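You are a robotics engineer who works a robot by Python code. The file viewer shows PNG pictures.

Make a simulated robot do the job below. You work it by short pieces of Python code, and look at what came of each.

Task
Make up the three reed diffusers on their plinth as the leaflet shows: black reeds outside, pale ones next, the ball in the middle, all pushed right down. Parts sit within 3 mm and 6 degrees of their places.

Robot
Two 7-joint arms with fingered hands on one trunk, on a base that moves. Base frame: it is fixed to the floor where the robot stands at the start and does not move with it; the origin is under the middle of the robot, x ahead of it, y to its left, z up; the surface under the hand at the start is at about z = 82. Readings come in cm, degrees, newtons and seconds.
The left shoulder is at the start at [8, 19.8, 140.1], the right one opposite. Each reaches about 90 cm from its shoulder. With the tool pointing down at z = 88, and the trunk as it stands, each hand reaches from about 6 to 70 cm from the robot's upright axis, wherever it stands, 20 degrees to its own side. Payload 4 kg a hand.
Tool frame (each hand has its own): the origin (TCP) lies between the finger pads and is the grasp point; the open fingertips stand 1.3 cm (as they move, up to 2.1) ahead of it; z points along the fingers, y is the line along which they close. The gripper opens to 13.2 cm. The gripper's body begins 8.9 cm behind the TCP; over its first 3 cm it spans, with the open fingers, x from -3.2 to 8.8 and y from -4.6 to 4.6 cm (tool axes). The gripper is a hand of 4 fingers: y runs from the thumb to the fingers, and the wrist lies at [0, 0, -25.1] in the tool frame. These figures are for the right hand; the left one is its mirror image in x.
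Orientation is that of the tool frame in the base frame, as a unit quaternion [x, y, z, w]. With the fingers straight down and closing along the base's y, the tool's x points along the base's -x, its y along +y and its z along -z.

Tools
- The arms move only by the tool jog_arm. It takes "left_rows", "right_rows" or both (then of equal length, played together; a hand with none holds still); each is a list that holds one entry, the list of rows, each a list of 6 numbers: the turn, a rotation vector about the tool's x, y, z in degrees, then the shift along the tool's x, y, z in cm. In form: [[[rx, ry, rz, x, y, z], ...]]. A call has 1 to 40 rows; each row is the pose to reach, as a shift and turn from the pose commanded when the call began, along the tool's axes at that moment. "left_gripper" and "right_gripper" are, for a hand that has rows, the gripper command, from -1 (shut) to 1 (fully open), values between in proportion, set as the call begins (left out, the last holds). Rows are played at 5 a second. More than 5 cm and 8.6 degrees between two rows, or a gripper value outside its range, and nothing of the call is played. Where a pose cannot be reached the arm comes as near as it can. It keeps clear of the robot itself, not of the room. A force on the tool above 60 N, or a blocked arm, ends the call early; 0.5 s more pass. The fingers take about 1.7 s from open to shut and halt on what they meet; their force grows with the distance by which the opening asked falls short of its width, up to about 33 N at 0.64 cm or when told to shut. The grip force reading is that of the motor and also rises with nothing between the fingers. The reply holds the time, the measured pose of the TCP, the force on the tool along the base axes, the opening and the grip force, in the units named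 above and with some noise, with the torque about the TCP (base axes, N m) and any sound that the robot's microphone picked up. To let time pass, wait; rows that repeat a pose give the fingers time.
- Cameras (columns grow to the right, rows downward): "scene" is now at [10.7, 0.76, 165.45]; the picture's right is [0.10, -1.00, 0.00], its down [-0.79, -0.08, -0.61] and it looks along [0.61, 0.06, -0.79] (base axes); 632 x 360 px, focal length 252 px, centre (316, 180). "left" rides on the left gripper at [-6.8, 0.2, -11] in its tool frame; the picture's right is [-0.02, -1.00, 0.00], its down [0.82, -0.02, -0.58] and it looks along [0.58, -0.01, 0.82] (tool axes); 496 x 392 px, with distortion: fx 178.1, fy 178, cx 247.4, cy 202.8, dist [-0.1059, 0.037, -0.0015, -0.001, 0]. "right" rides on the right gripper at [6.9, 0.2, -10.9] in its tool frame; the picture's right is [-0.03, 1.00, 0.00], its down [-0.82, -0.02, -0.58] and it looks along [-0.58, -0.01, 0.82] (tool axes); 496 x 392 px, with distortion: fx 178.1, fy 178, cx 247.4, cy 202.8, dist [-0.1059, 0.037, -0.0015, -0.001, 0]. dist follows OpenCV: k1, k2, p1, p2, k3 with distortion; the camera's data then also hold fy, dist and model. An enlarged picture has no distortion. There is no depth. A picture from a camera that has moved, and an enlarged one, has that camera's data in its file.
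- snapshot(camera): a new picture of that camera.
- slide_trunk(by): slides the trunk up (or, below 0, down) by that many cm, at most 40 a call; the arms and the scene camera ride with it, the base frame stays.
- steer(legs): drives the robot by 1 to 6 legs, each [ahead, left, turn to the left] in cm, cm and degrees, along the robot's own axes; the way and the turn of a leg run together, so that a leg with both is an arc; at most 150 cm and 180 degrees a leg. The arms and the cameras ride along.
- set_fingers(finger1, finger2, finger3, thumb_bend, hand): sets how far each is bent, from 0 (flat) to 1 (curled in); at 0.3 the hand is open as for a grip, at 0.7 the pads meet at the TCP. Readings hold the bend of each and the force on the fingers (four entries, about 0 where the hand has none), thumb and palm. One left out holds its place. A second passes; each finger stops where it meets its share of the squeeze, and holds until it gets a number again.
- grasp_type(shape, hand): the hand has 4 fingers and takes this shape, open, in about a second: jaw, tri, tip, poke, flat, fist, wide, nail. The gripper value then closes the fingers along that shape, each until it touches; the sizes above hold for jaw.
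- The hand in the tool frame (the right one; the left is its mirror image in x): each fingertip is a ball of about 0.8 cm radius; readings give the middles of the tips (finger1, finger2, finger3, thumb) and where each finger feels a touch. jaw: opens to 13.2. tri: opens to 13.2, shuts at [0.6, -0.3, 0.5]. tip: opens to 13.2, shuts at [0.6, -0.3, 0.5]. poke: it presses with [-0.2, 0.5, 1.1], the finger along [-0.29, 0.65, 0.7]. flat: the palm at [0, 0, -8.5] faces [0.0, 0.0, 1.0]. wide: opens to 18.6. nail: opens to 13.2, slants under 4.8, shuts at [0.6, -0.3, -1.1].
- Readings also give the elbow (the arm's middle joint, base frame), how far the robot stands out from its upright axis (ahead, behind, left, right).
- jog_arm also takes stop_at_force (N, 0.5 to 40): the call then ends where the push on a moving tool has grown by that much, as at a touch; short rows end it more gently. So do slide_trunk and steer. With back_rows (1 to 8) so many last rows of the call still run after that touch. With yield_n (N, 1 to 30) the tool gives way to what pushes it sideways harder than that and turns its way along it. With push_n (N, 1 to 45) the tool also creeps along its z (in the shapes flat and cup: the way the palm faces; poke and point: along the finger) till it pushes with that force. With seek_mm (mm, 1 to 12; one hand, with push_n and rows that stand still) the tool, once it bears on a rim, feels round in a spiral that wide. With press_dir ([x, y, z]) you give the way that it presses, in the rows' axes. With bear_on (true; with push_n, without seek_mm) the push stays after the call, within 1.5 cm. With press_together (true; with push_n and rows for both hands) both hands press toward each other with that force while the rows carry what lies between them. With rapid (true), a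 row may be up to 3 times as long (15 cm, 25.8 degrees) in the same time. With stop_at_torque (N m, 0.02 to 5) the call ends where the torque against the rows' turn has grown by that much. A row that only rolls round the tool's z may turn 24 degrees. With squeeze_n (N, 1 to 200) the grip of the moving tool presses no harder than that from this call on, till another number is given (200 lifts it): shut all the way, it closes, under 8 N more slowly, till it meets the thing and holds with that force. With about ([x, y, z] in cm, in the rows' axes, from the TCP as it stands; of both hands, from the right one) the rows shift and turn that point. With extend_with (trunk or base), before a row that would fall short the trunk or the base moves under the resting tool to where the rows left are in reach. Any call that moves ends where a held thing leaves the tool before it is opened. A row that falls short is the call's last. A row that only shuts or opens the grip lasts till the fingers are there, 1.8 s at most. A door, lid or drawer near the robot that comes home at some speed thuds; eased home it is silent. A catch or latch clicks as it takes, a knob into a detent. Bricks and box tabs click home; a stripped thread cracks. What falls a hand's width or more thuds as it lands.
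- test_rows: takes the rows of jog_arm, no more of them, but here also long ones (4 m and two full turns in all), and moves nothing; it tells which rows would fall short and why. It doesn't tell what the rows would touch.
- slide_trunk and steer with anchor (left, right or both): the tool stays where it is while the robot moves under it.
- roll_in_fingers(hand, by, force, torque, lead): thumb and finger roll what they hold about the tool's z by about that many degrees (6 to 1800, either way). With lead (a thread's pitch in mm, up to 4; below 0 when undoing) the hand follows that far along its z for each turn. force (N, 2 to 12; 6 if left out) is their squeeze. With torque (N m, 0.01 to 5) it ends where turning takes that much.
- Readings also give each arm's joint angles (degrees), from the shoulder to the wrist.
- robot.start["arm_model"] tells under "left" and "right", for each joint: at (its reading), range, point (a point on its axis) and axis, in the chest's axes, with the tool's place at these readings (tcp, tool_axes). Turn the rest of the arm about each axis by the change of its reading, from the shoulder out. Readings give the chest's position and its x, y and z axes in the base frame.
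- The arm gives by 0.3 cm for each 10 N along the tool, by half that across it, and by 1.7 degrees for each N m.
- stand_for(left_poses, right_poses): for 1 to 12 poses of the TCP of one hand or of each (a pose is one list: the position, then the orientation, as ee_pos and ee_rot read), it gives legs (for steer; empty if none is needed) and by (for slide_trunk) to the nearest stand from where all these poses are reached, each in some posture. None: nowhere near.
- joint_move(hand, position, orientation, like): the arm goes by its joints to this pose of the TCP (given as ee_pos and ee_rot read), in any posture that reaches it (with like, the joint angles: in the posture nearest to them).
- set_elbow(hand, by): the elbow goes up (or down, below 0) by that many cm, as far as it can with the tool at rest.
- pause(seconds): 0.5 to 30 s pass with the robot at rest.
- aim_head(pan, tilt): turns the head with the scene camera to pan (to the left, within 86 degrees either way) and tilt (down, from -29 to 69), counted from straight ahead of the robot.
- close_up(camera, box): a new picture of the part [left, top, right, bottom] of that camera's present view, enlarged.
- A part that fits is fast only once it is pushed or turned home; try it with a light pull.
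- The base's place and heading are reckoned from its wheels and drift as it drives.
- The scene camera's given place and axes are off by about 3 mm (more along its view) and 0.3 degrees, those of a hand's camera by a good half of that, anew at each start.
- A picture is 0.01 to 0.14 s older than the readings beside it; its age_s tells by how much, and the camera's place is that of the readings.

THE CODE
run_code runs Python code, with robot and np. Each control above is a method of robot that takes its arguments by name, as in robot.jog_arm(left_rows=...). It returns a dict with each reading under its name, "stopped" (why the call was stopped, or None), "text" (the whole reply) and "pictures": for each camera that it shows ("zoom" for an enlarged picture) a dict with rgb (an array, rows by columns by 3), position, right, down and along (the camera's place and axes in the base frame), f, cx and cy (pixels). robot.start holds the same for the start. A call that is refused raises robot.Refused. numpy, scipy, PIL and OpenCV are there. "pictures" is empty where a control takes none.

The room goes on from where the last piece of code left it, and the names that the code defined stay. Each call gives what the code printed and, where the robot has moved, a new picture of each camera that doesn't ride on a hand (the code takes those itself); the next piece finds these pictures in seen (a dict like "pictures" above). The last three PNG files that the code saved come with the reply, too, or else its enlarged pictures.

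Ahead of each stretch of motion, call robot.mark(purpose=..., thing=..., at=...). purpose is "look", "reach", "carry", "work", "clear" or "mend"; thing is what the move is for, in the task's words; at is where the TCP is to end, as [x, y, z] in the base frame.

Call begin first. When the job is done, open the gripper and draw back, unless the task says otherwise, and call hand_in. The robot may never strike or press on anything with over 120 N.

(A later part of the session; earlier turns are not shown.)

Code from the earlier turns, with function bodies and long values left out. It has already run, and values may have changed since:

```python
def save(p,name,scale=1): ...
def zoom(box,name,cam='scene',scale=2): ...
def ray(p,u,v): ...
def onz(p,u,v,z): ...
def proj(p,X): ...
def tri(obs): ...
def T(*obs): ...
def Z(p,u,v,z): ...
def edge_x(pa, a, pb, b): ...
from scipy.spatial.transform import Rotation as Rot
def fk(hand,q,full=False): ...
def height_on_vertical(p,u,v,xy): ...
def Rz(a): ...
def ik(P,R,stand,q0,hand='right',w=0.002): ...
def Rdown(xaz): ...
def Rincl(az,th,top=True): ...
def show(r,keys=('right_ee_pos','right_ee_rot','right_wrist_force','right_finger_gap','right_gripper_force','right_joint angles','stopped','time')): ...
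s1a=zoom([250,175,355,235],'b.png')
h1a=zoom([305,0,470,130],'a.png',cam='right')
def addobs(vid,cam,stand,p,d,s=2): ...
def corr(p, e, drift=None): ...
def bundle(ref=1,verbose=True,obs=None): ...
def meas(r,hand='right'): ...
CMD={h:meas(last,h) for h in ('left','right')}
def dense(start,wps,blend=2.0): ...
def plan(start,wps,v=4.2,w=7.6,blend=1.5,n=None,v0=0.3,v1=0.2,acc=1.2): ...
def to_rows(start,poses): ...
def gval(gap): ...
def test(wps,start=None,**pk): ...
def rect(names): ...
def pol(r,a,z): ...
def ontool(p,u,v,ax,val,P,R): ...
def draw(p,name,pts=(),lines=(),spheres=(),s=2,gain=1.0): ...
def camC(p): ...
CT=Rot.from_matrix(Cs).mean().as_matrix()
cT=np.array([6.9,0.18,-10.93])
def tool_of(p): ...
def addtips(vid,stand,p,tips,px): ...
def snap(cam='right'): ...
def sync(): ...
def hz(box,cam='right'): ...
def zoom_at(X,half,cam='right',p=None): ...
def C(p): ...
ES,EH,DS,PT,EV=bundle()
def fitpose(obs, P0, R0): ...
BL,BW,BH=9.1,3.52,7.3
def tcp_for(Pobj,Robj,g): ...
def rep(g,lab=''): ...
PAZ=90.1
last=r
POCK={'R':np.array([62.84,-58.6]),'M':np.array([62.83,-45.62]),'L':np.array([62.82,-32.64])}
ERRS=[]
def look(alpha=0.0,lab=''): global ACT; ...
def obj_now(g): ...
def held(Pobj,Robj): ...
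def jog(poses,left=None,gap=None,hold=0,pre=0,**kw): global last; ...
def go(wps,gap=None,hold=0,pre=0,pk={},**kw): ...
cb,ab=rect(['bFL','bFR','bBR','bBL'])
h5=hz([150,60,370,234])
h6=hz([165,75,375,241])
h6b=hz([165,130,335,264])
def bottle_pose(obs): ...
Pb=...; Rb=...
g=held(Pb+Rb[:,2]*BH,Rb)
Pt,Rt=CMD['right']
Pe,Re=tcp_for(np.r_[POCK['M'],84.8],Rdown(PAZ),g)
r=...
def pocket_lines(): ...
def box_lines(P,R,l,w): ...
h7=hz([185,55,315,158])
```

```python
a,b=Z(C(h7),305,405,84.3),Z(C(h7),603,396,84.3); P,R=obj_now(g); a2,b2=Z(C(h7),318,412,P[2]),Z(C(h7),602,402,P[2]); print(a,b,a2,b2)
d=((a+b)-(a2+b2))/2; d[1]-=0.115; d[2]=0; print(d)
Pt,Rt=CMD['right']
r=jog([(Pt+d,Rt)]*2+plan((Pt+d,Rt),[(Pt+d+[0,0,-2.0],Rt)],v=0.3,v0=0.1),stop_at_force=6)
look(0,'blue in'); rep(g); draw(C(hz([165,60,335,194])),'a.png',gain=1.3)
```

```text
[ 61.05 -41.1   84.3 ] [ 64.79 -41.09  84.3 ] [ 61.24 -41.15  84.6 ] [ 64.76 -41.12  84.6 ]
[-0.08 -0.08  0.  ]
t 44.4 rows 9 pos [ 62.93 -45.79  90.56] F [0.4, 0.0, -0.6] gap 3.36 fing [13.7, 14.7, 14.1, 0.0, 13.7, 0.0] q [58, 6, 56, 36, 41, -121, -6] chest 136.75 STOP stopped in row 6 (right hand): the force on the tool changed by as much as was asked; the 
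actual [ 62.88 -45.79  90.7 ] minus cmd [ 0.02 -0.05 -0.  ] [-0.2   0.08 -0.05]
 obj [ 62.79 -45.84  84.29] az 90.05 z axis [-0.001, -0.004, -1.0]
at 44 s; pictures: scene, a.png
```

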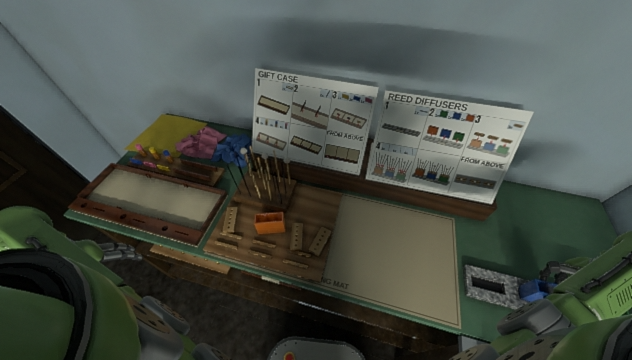

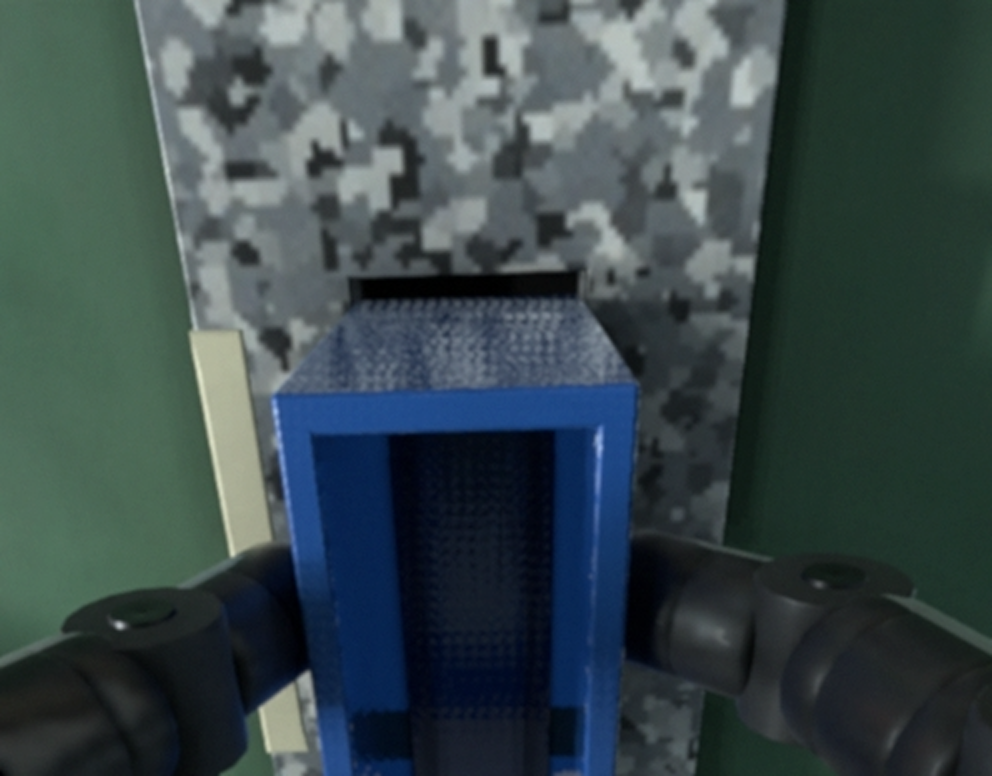

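```python
h8=hz([185,55,315,158]); draw(C(h8),'a.png',gain=1.3,lines=pocket_lines()+box_lines(*obj_now(g),BL,BW)); print(last['right_ee_rot'],last['right_joint angles'],last['right_ft_torque'],last['right_fingertips'], h8['age_s'])
h8o=hz([165,60,335,194])
print(Z(C(h8o),349,278,84.3),Z(C(h8o),586,270,84.3),Z(C(h8o),360,303,84.3),Z(C(h8o),582,296,84.3))
```

```text
[0.706, 0.708, -0.007, -0.001] [58.1, 5.8, 55.7, 36.3, 40.7, -121.0, -6.5] [-0.07, 0.0, 0.04] [[1.72, 2.29, 0.29], [-1.83, 2.24, 0.36], [-1.7, -2.23, 0.42], [1.76, -2.21, 0.42]] 0.034
[ 60.93 -41.04  84.3 ] [ 64.63 -41.02  84.3 ] [ 61.07 -41.39  84.3 ] [ 64.58 -41.37  84.3 ]
at 44 s; pictures: a.png
```

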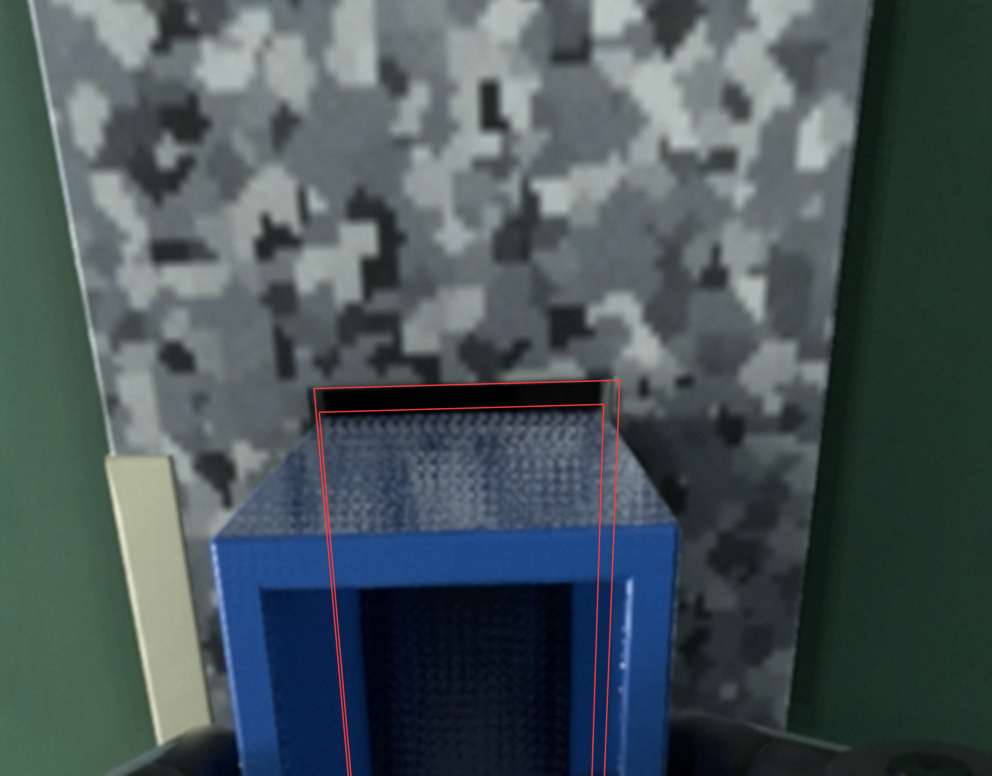

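```python
VIEWS=[]
def via_reading(p,r):
    P,R=meas(r); q=dict(p); Cc=R@CT; q.update(position=P+R@cT,right=Cc[:,0],down=Cc[:,1],along=Cc[:,2]); return q
q=C(via_reading(h8o,last)); print(Z(q,349,278,84.3),Z(q,586,270,84.3))
Pt,Rt=CMD['right']; d=np.array([0.0,0.22,0.1])
r=jog([(Pt+d,Rt)]*3)
look(0,'blue shift'); rep(g); h9=hz([185,55,315,158]); draw(C(h9),'a.png',gain=1.3); VIEWS.append((h9,last)); print(last['right_ee_rot'])
```

```text
[ 60.99 -41.01  84.3 ] [ 64.67 -40.99  84.3 ]
t 45.0 rows 3 pos [ 63.02 -45.41  90.62] F [-0.2, -0.1, -0.9] gap 3.36 fing [13.6, 14.4, 14.3, 0.1, 13.6, 0.0] q [58, 6, 56, 36, 41, -121, -6] chest 136.75 
actual [ 62.93 -45.52  90.72] minus cmd [ 0.07  0.01 -0.08] [-0.22  0.09  0.03]
 obj [ 62.84 -45.57  84.32] az 90.13 z axis [-0.002, -0.004, -1.0]
[0.706, 0.708, -0.008, -0.001]
at 45 s; pictures: scene, a.png
```

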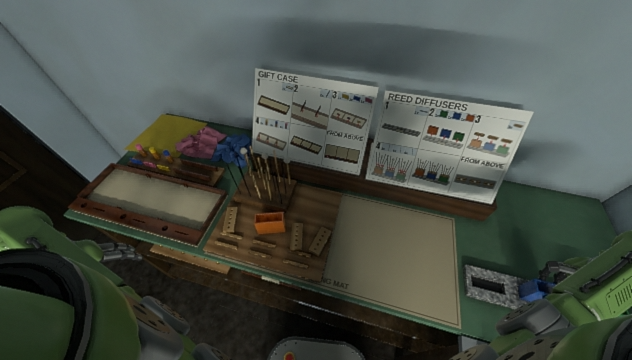

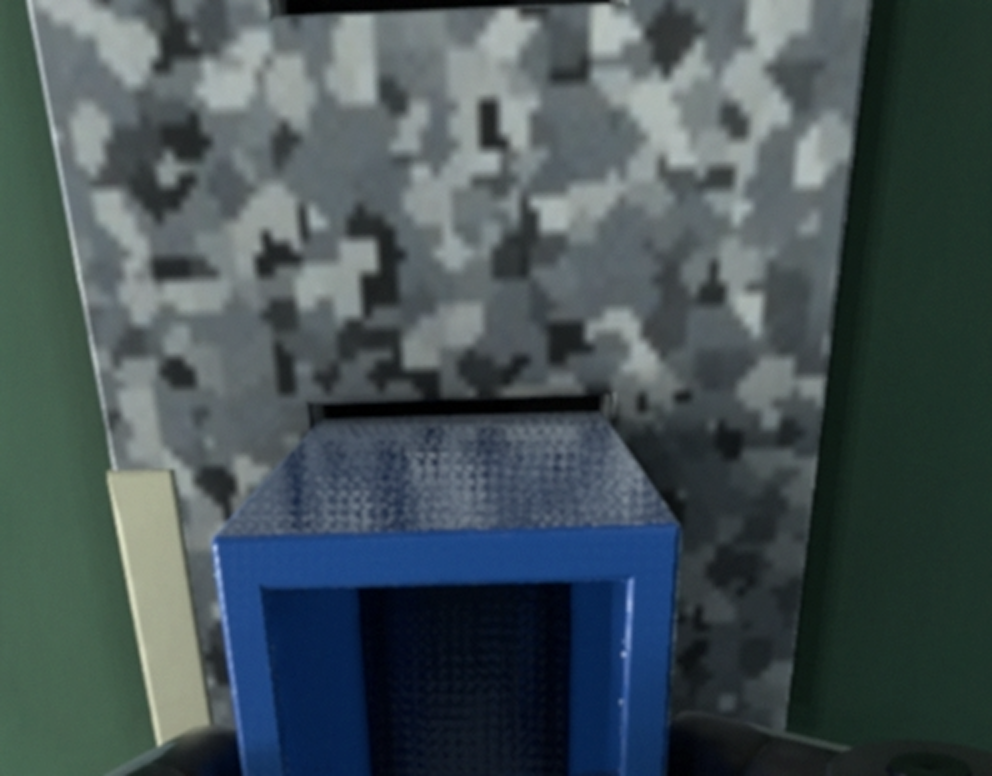

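```python
Pt,Rt=CMD['right']; d=np.array([0.0,0.09,0.0])
r=jog([(Pt+d,Rt)]+plan((Pt+d,Rt),[(Pt+d+[0,0,-1.9],Rt)],v=0.3,v0=0.1),stop_at_force=6)
look(0,'blue in'); rep(g); h9=hz([185,55,315,158]); draw(C(h9),'a.png',gain=1.3); VIEWS.append((h9,last))
```

```text
t 46.4 rows 8 pos [ 63.02 -45.48  90.32] F [0.4, -0.5, -1.8] gap 3.3 fing [13.3, 14.5, 14.6, 0.0, 13.1, 0.0] q [58, 5, 56, 36, 41, -121, -6] chest 136.84 STOP stopped in row 5 (right hand): the force on the tool changed by as much as was asked; the 
actual [ 62.89 -45.56  90.38] minus cmd [ 0.03 -0.12 -0.  ] [ 0.02  0.15 -0.04]
 obj [ 62.79 -45.59  83.98] az 90.06 z axis [-0.003, 0.0, -1.0]
at 46 s; pictures: scene, a.png
```

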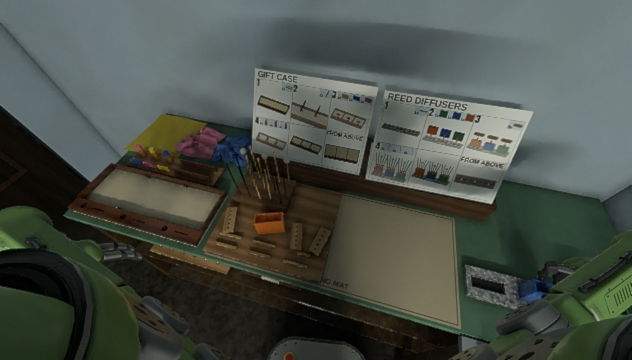

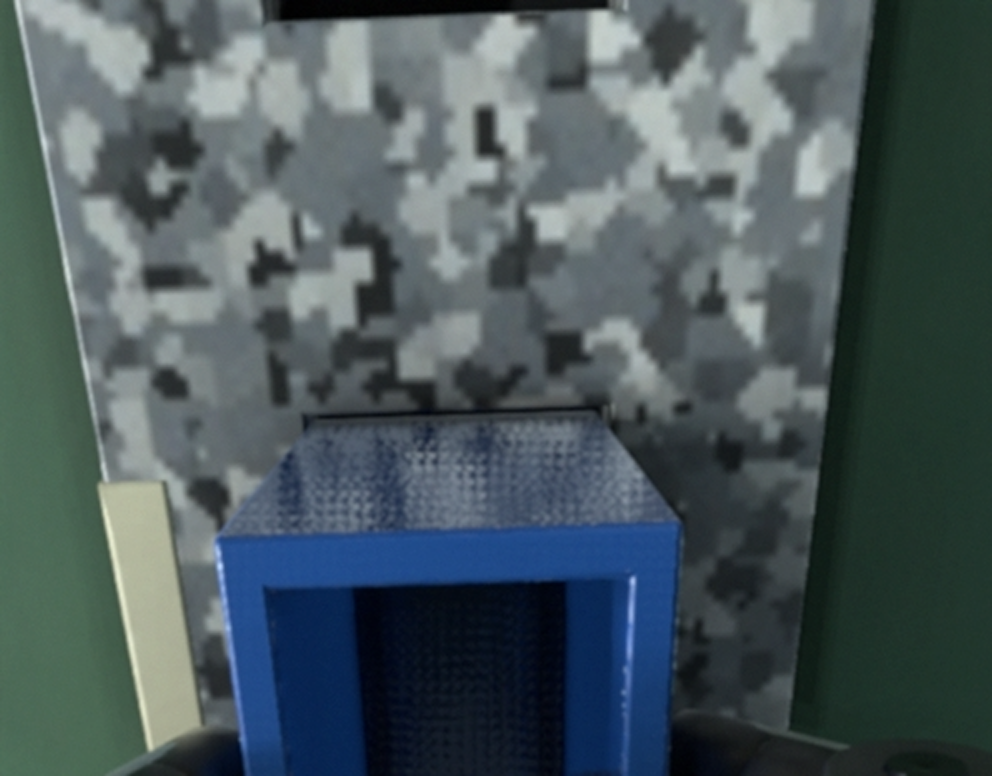

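```python
Pt,Rt=CMD['right']
r=go([(Pt+[0.03,-0.03,-1.4],Rt)],pk=dict(v=0.3,v0=0.1),stop_at_force=7)
look(0,'blue in'); rep(g); h9=hz([185,55,315,158]); draw(C(h9),'a.png',gain=1.3); VIEWS.append((h9,last))
```

```text
t 48.2 rows 5 pos [ 62.98 -45.42  89.59] F [-0.1, -0.9, 0.1] gap 3.34 fing [15.6, 14.2, 15.0, 0.1, 14.7, 0.1] q [58, 6, 54, 36, 40, -119, -7] chest 136.76 STOP stopped in row 5 (right hand): the force on the tool changed by as much as was asked; the 
actual [ 62.95 -45.66  89.59] minus cmd [ 0.07 -0.2   0.01] [ 0.1   0.06 -0.02]
 obj [ 62.86 -45.67  83.19] az 90.08 z axis [-0.001, 0.002, -1.0]
at 48 s; pictures: scene, a.png
```

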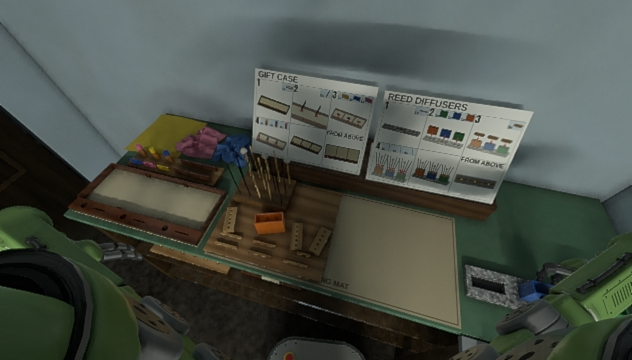

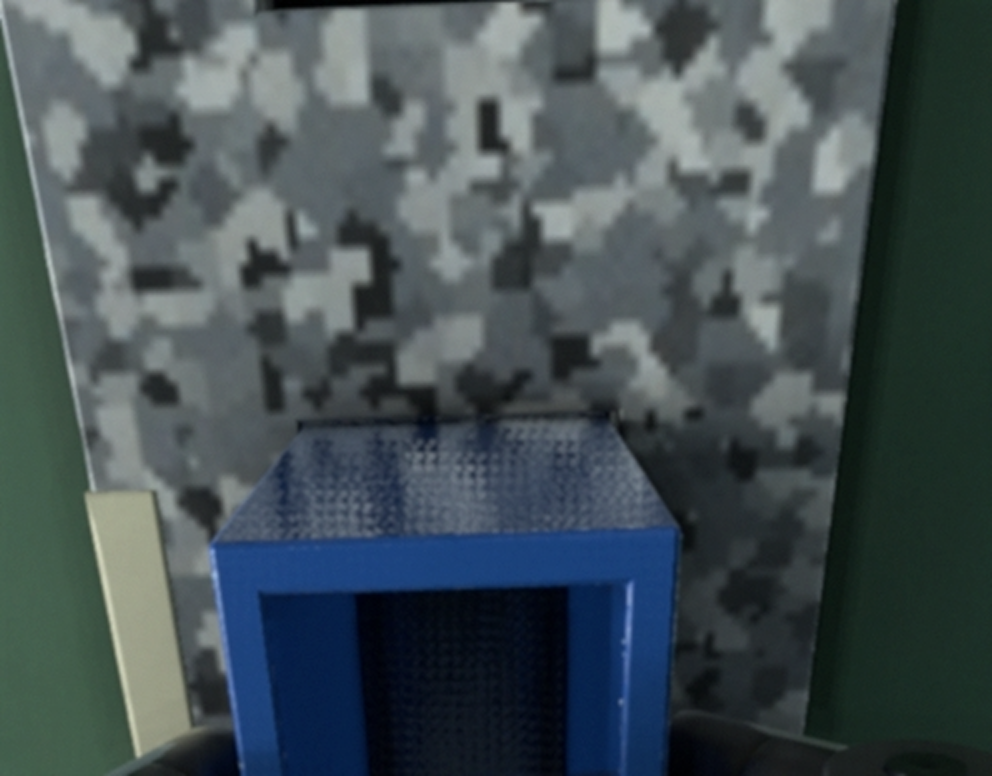

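```python
Po=np.array([Z(C(s1a),*q,90.55) for q in [(63,599),(405,570),(405,456),(68,482)]]); co=Po.mean(0); d=Po[0]+Po[3]-Po[1]-Po[2]; ao=np.degrees(np.arctan2(d[1],d[0])); print(co,ao,[np.linalg.norm(Po[i]-Po[(i+1)%4]).round(2) for i in range(4)])
Pt,Rt=CMD['right']; Rg=Rdown(ao); Pg=co+Rg[:,0]*0.5; Pg[2]=89.75
robot.mark(purpose='reach',thing='orange bottle',at=Pg.tolist())
r=go([(Pt+[0,0,4.8],Rt),([66,-20,95.5],Rdown(95)),([66,10,95.5],Rdown(105)),(Pg+[0,-3,5.2],Rg),(Pg+[0,0,3.0],Rg)],gap=5.0,pre=2)
look(0,'orange hover'); h10=hz([150,60,370,234]); draw(C(h10),'a.png',gain=1.7,lines=[list(Po)+[Po[0]]]); VIEWS.append((h10,last))
```

```text
[62.78 36.35 90.55] 111.22495915391428 [np.float64(9.06), np.float64(3.51), np.float64(9.16), np.float64(3.56)]
t 55.5 rows 27 pos [62.88 37.12 92.88] F [0.7, 0.5, 0.2] gap 5.06 fing [0.1, 0.0, 0.0, 0.0, 0.0, 0.1] q [-44, 31, 47, 11, 35, -108, 68] chest 136.6 
actual [62.68 36.94 92.95] minus cmd [0.08 0.12 0.2 ] [-0.07  0.07 -0.29]
at 56 s; pictures: scene, a.png
```

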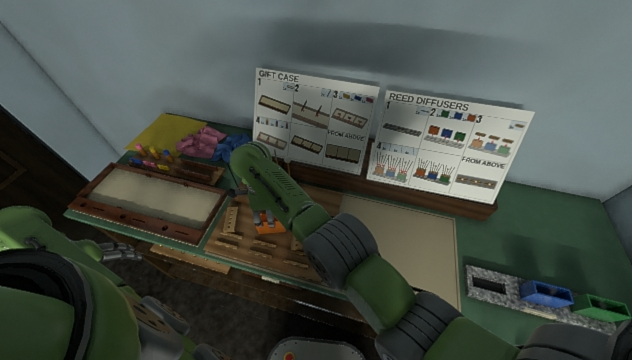

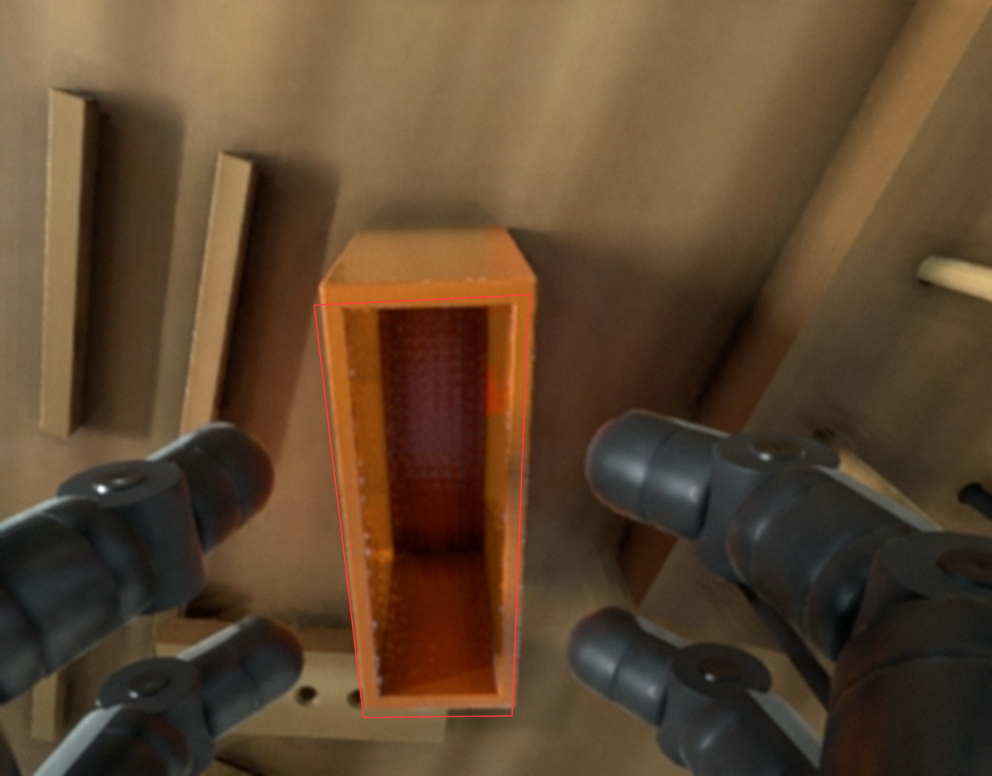

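```python
h10f=snap(); VIEWS.append((h10f,last))
Pt,Rt=CMD['right']
r=go([(Pt+[-0.05,0.1,-3.1],Rt)],pk=dict(v=1.2),stop_at_force=5)
if not r['stopped']:
    r=jog([CMD['right']],gap=0,squeeze_n=16)
look(0,'orange grip'); h11=hz([155,85,385,267]); draw(C(h11),'a.png',gain=1.5); draw(C(h10f),'b.png',gain=1.5)
```

```text
t 57.2 rows 4 pos [62.52 37.   89.7 ] F [-0.4, 0.4, -0.9] gap 5.06 fing [0.1, 0.0, 0.1, 0.0, 0.1, 0.0] q [-44, 32, 41, 12, 32, -104, 66] chest 136.34 
t 58.5 rows 1 pos [62.49 36.97 89.67] F [0.3, 0.9, -0.4] gap 3.27 fing [4.8, 5.1, 5.0, 0.0, 4.8, 0.0] q [-44, 32, 41, 12, 32, -104, 66] chest 136.33 
actual [62.65 36.9  89.61] minus cmd [ 0.1  -0.02 -0.04] [-0.06  0.12 -0.31]
at 59 s; pictures: scene, a.png, b.png
```

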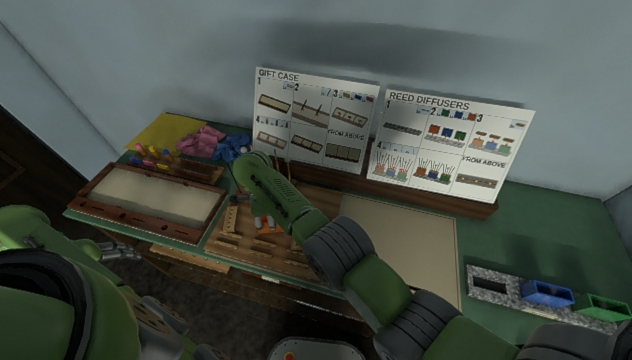

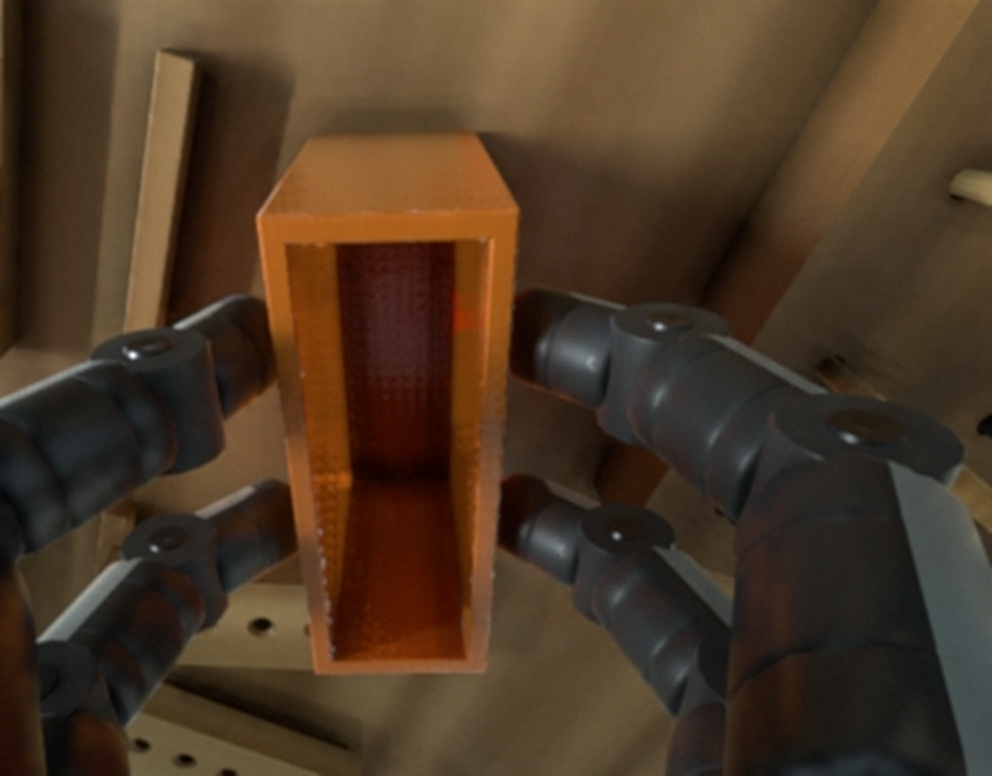

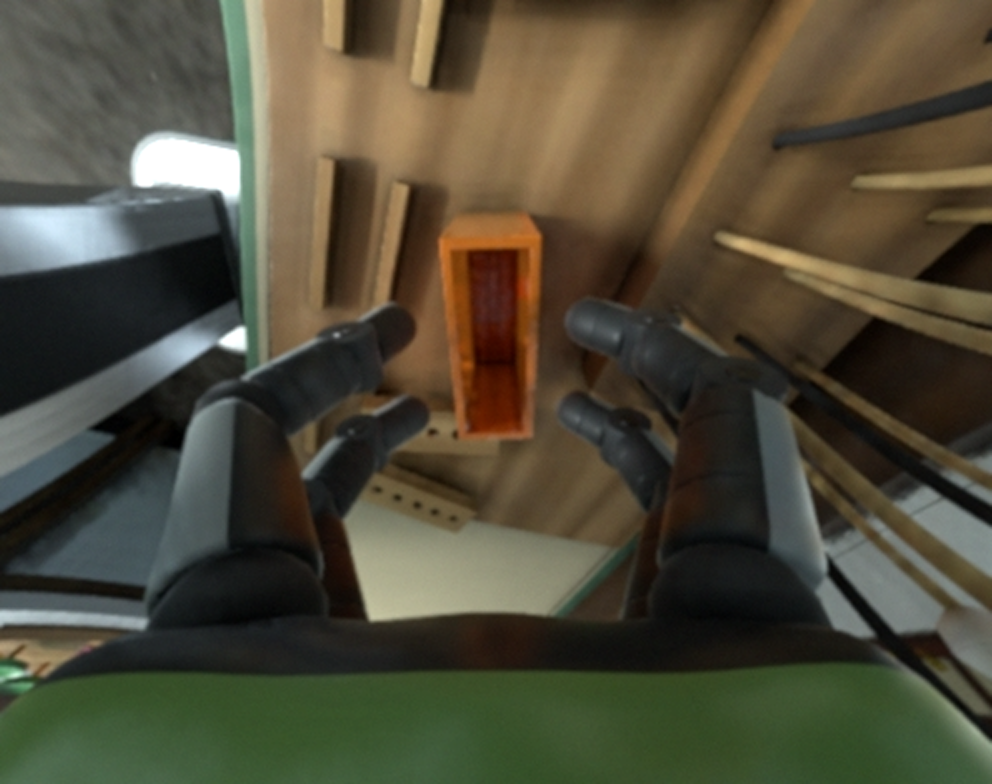

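```python
Pb,Rb=bottle_pose([(h11,dict(nl=(257,216),nr=(519,208),bl=(311,137),br=(474,133),fl=(314,674),fr=(487,672)))])
g=held(Pb+Rb[:,2]*BH,Rb)
Pt,Rt=CMD['right']; Pe,Re=tcp_for(np.r_[POCK['L'],84.85],Rdown(PAZ),g)
robot.mark(purpose='carry',thing='orange bottle',at=(Pe-[0,0,1.7]).tolist())
r=go([(Pt+[-0.2,-0.2,4.2],Rt),([63.5,24,94.5],Rdown(106)),([66,-5,94],Rdown(96)),(Pe+[0.5,4,2.2],Re),(Pe+[0,0,0.8],Re),(Pe,Re)],hold=2,pre=1,pk=dict(blend=1.0))
look(0,'orange over pocket'); rep(g)
h12=hz([185,75,315,178]); draw(C(h12),'a.png',gain=1.3); draw(C(h12),'b.png',gain=1.3,lines=pocket_lines()+box_lines(*obj_now(g),BL,BW)); VIEWS.append((h12,last))
```

```text
fit rms 0.54
in tool [-0.4   0.01 -0.84] [-0.49 -0.27  0.1 ] world rim [62.81 36.54 90.45] bottom [62.86 36.52 83.15]
t 64.3 rows 25 pos [ 62.91 -32.45  91.33] F [0.1, -0.3, -2.1] gap 3.23 fing [13.0, 13.5, 13.1, 0.1, 13.1, 0.1] q [46, -23, 82, 41, 43, -124, 8] chest 136.15 
actual [ 62.82 -32.41  91.43] minus cmd [-0.   -0.11  0.11] [-0.05  0.09  0.09]
 obj [ 62.84 -32.82  84.96] az 90.19 z axis [-0.002, -0.001, -1.0]
at 64 s; pictures: scene, a.png, b.png
```

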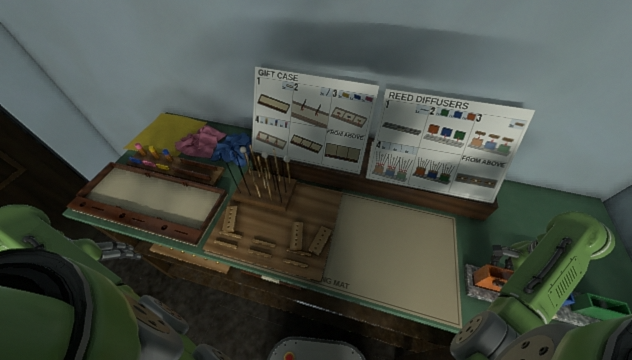

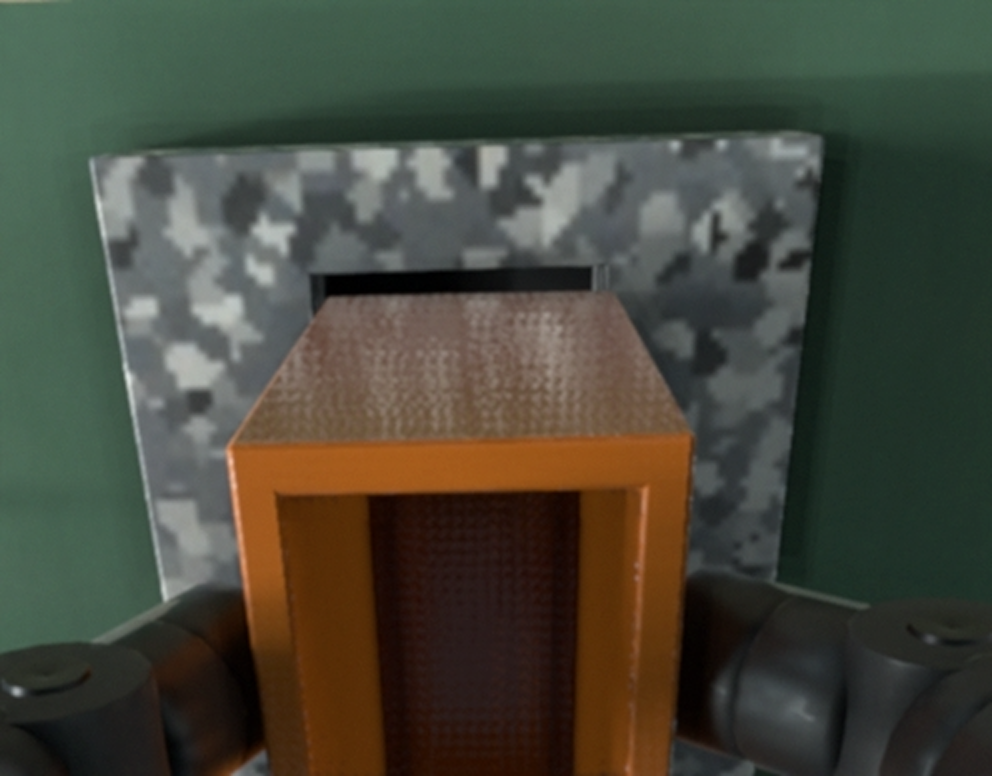

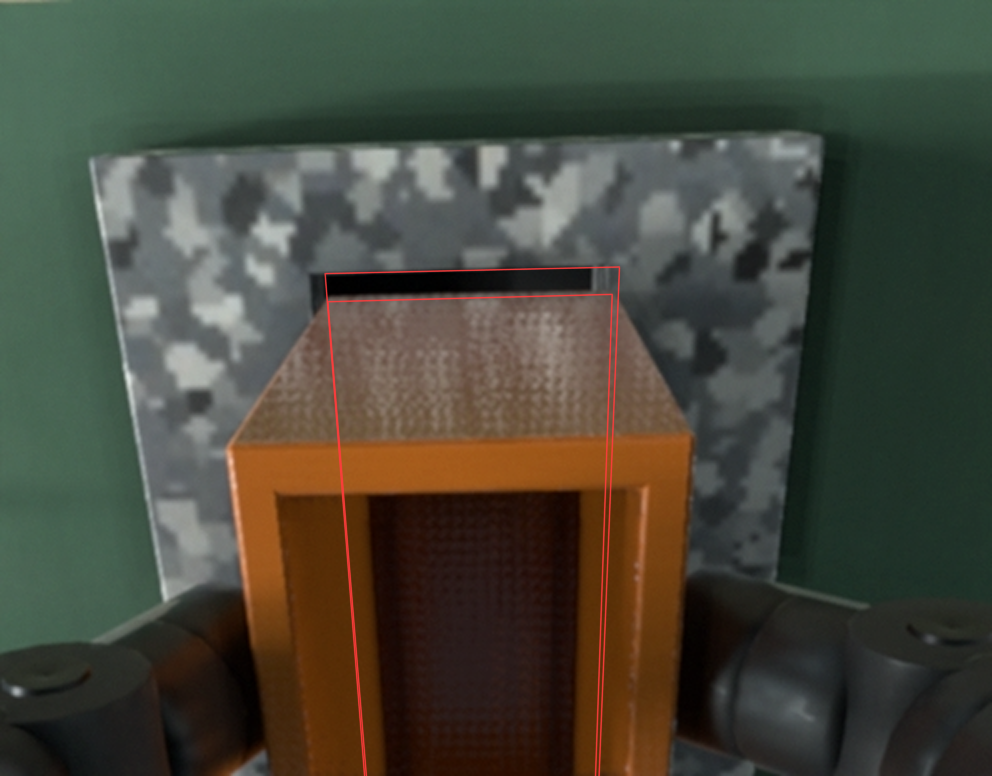

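```python
def pocket_corr(h,pk,bt,zb):
    a,b=Z(C(h),*pk[0],84.3),Z(C(h),*pk[1],84.3); a2,b2=Z(C(h),*bt[0],zb),Z(C(h),*bt[1],zb); print(a,b,a2,b2)
    d=((a+b)-(a2+b2))/2; d[1]-=0.11; d[2]=0; print('corr',d); return d
d=pocket_corr(h12,[(310,273),(610,265)],[(327,297),(615,291)],84.9)
Pt,Rt=CMD['right']
r=jog([(Pt+d+[0,0,-0.3],Rt)],hold=2)
look(0,'orange over pocket 2'); rep(g); h13=hz([185,75,315,178]); draw(C(h13),'a.png',gain=1.3); VIEWS.append((h13,last))
```

```text
[ 60.79 -28.02  84.3 ] [ 64.6  -28.01  84.3 ] [ 61.05 -28.23  84.9 ] [ 64.62 -28.23  84.9 ]
corr [-0.14  0.1   0.  ]
t 65.0 rows 3 pos [ 62.82 -32.34  91.03] F [-0.4, -1.2, -2.9] gap 3.23 fing [12.9, 13.5, 13.2, 0.0, 13.3, 0.1] q [46, -24, 82, 41, 43, -124, 7] chest 136.15 
actual [ 62.74 -32.25  91.05] minus cmd [ 0.05 -0.05  0.04] [-0.03  0.01  0.15]
 obj [ 62.76 -32.65  84.59] az 90.25 z axis [-0.0, -0.001, -1.0]
at 65 s; pictures: scene, a.png
```

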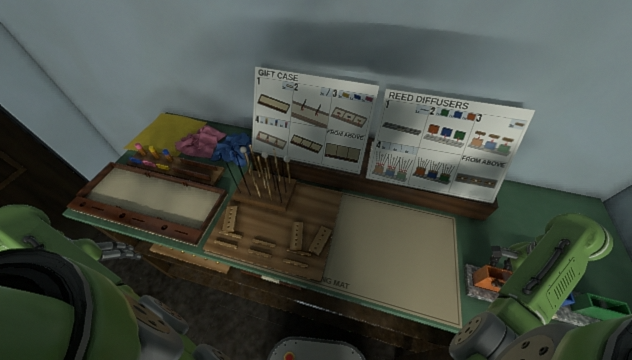

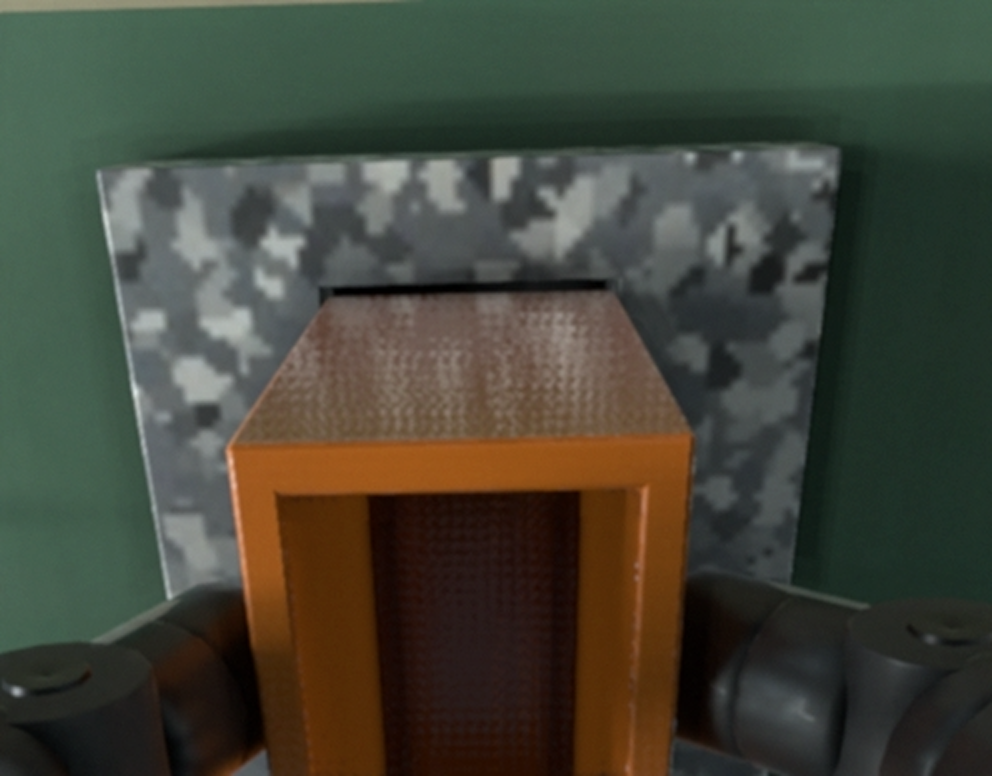

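```python
d=pocket_corr(h13,[(318,288),(622,280)],[(327,297),(615,291)],84.55)
Pt,Rt=CMD['right']
r=go([(Pt+d*0.7+[0,0,-0.2],Rt),(Pt+d*0.7+[0,0,-1.9],Rt)],pk=dict(v=0.3,v0=0.1,blend=0),stop_at_force=7)
look(0,'orange in'); rep(g); h14=hz([185,75,315,178]); draw(C(h14),'a.png',gain=1.3); VIEWS.append((h14,last))
s6=zoom([270,215,350,261],'b.png')
```

```text
[ 60.84 -27.99  84.3 ] [ 64.64 -27.97  84.3 ] [ 60.97 -28.06  84.55] [ 64.54 -28.06  84.55]
corr [-0.01 -0.03  0.  ]
t 66.4 rows 7 pos [ 62.8  -32.19  90.69] F [0.9, 1.2, 1.5] gap 3.26 fing [13.1, 15.3, 15.0, 0.0, 13.4, 0.1] q [46, -24, 81, 41, 42, -123, 7] chest 136.15 STOP stopped in row 4 (right hand): the force on the tool changed by as much as was asked; the 
actual [ 62.73 -32.28  90.73] minus cmd [ 0.06 -0.06 -0.  ] [-0.25  0.04  0.18]
 obj [ 62.75 -32.7   84.26] az 90.28 z axis [-0.001, -0.004, -1.0]
at 66 s; pictures: scene, a.png, b.png
```

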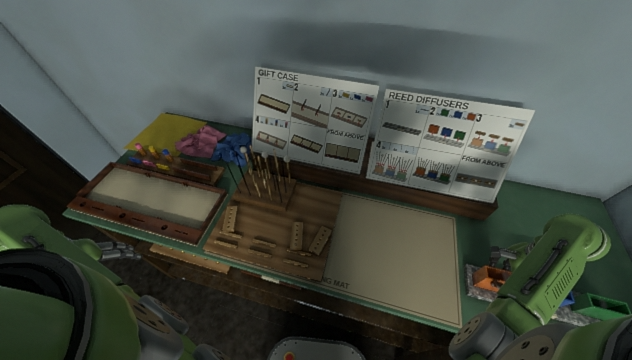

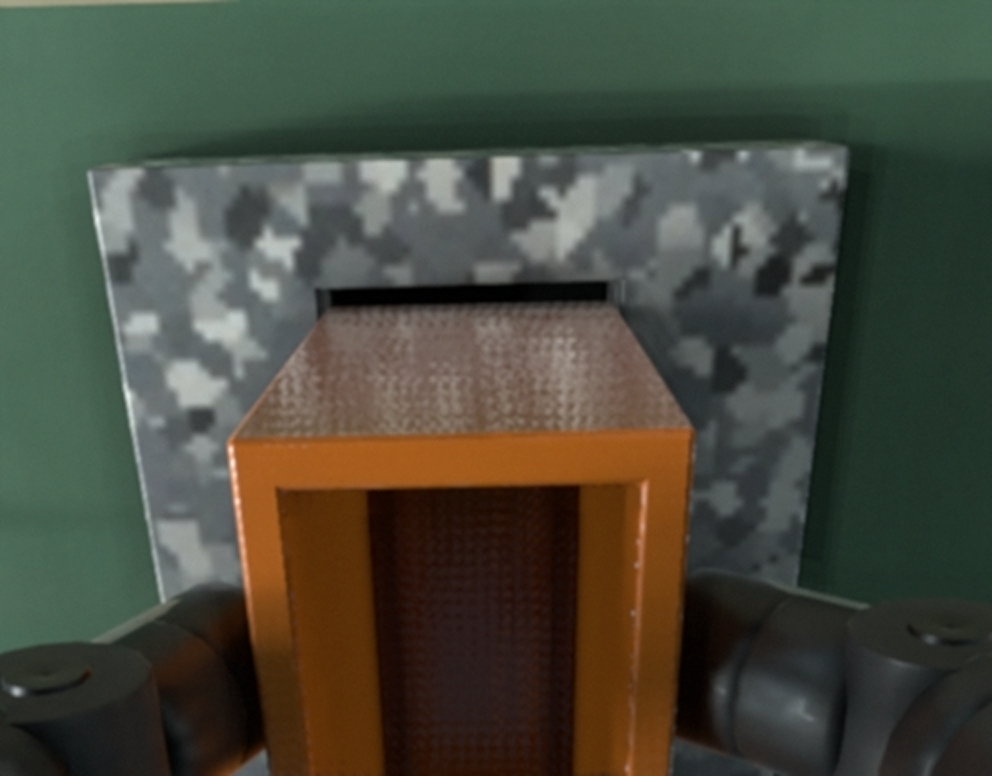

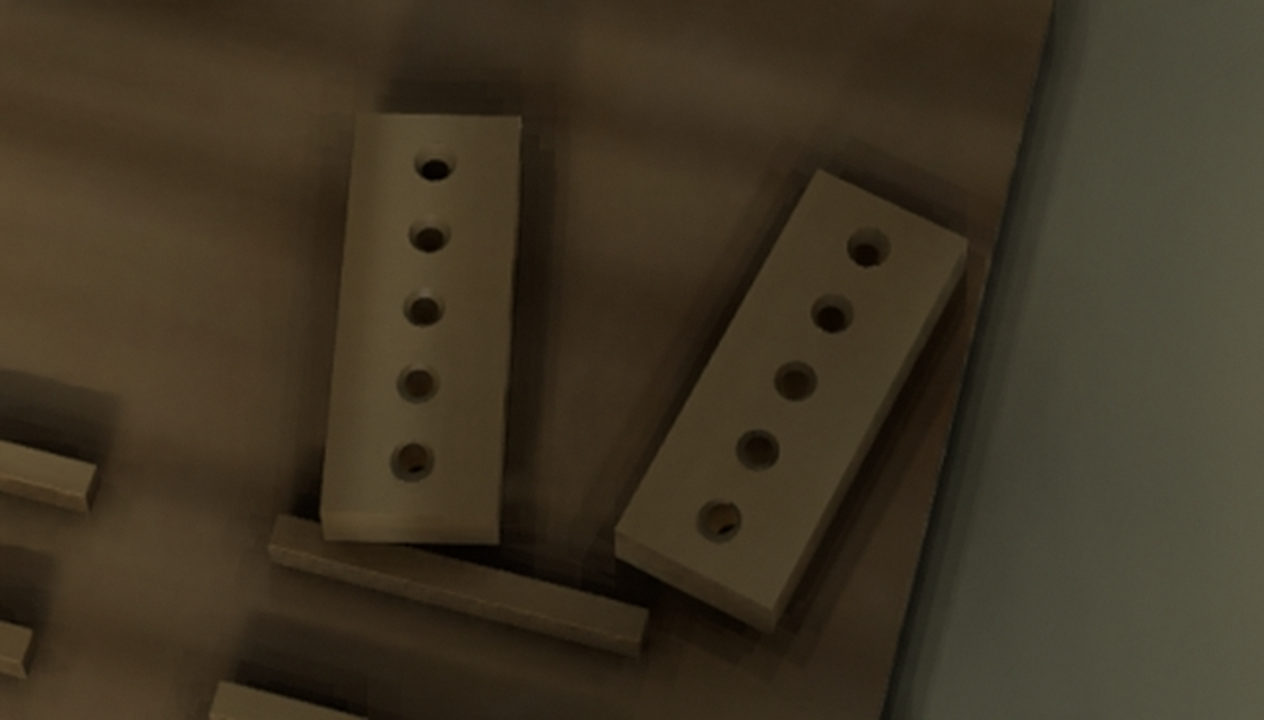

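```python
Pt,Rt=CMD['right']; d=np.array([-0.02,0.22,0.05])
r=jog([(Pt+d,Rt)]*2+plan((Pt+d,Rt),[(Pt+d+[0,0,-1.7],Rt)],v=0.3,v0=0.1),stop_at_force=7)
look(0,'orange in'); rep(g); h14=hz([185,75,315,178]); draw(C(h14),'a.png',gain=1.3); VIEWS.append((h14,last))
```

```text
t 68.6 rows 8 pos [ 62.84 -32.07  89.61] F [0.3, -1.9, -1.4] gap 3.27 fing [13.6, 15.4, 14.2, 0.0, 14.6, 0.1] q [46, -24, 79, 42, 42, -121, 6] chest 136.14 STOP stopped in row 8 (right hand): the force on the tool changed by as much as was asked; the 
actual [ 62.76 -32.22  89.64] minus cmd [ 0.11 -0.22 -0.  ] [-0.12  0.13  0.15]
 obj [ 62.77 -32.64  83.18] az 90.25 z axis [-0.002, -0.002, -1.0]
at 69 s; pictures: scene, a.png
```

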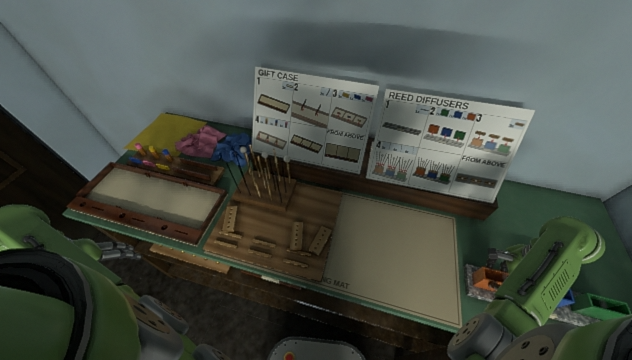

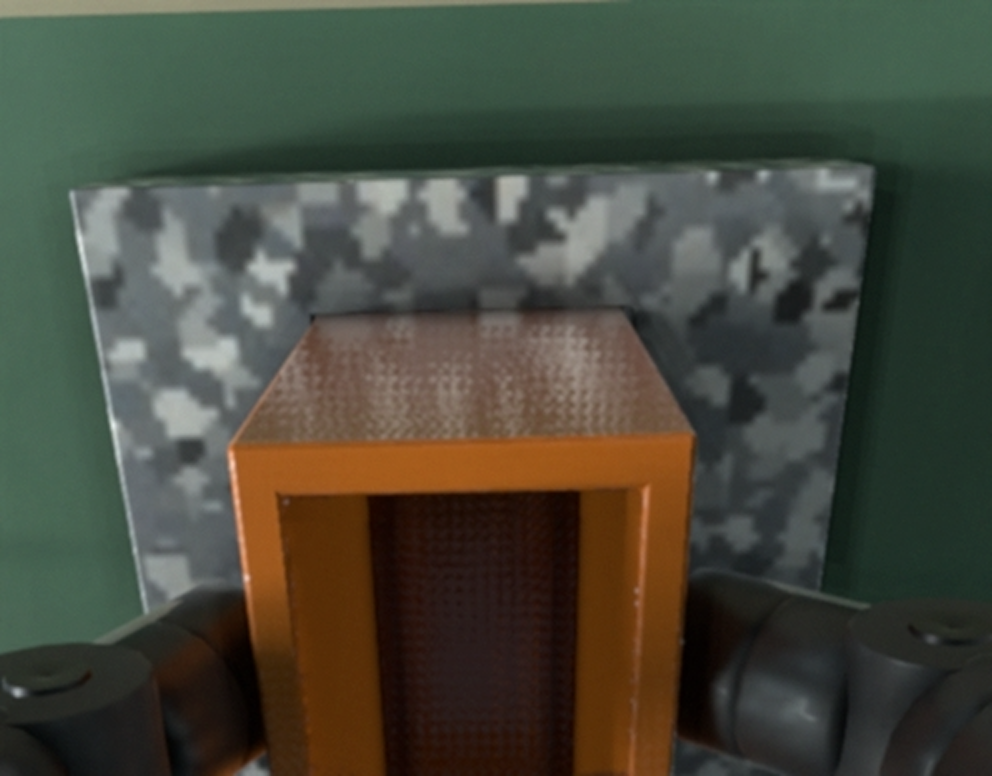

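```python
def rect_px(p,px,z):
    P=np.array([Z(C(p),*q,z) for q in px]); d=P[0]+P[3]-P[1]-P[2]; print(P.mean(0),round(np.degrees(np.arctan2(d[1],d[0])),2),[np.linalg.norm(P[i]-P[(i+1)%4]).round(2) for i in range(4)]); return P.mean(0),np.degrees(np.arctan2(d[1],d[0])),P
cR,aR,PR_=rect_px(s6,[(616,530),(820,169),(968,240),(775,609)],85.2)
cM,aM,PM_=rect_px(s6,[(321,513),(357,112),(522,116),(501,519)],85.25)
X=Z(C(h1a),683,176,85.25); print('slab',X,height_on_vertical(C(h1a),625,196,X[:2])); X=Z(C(h1a),489,729,85.25); print(X,height_on_vertical(C(h1a),452,708,X[:2]))
Pt,Rt=CMD['right']; Rg=Rdown(aR); Pg=np.r_[cR[:2],85.1]+Rg[:,0]*0.3
robot.mark(purpose='reach',thing='lid',at=Pg.tolist())
r=go([(Pt+[0,0,4.5],Rt),([67,-15,94.5],Rdown(112)),([66,6,93],Rdown(150)),(Pg+[0.3,-1.5,5.5],Rg),(Pg+[0,0,2.6],Rg)],gap=4.7,pre=2)
look(0,'lidR hover'); h15=hz([150,60,370,234]); draw(C(h15),'a.png',gain=1.7,lines=[list(PR_)+[PR_[0]]]); VIEWS.append((h15,last))
s7=zoom([465,255,632,350],'b.png')
```

```text
[62.3  18.98 85.2 ] 168.32 [np.float64(9.17), np.float64(3.54), np.float64(9.11), np.float64(3.61)]
[61.72 26.92 85.25] -165.32 [np.float64(9.12), np.float64(3.59), np.float64(9.15), np.float64(3.66)]
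slab [57.81 24.04 85.25] [57.82 24.05 83.95]
[66.66 26.3  85.25] [66.45 26.31 83.71]
t 74.5 rows 20 pos [62.04 19.1  87.59] F [-0.2, -0.1, 0.6] gap 4.75 fing [0.0, 0.0, 0.1, 0.0, 0.0, 0.0] q [-31, -15, 74, 36, 38, -116, 2] chest 136.05 
actual [62.04 19.01 87.53] minus cmd [ 0.03 -0.03 -0.17] [-0.11  0.06 -0.03]
at 74 s; pictures: scene, a.png, b.png
```

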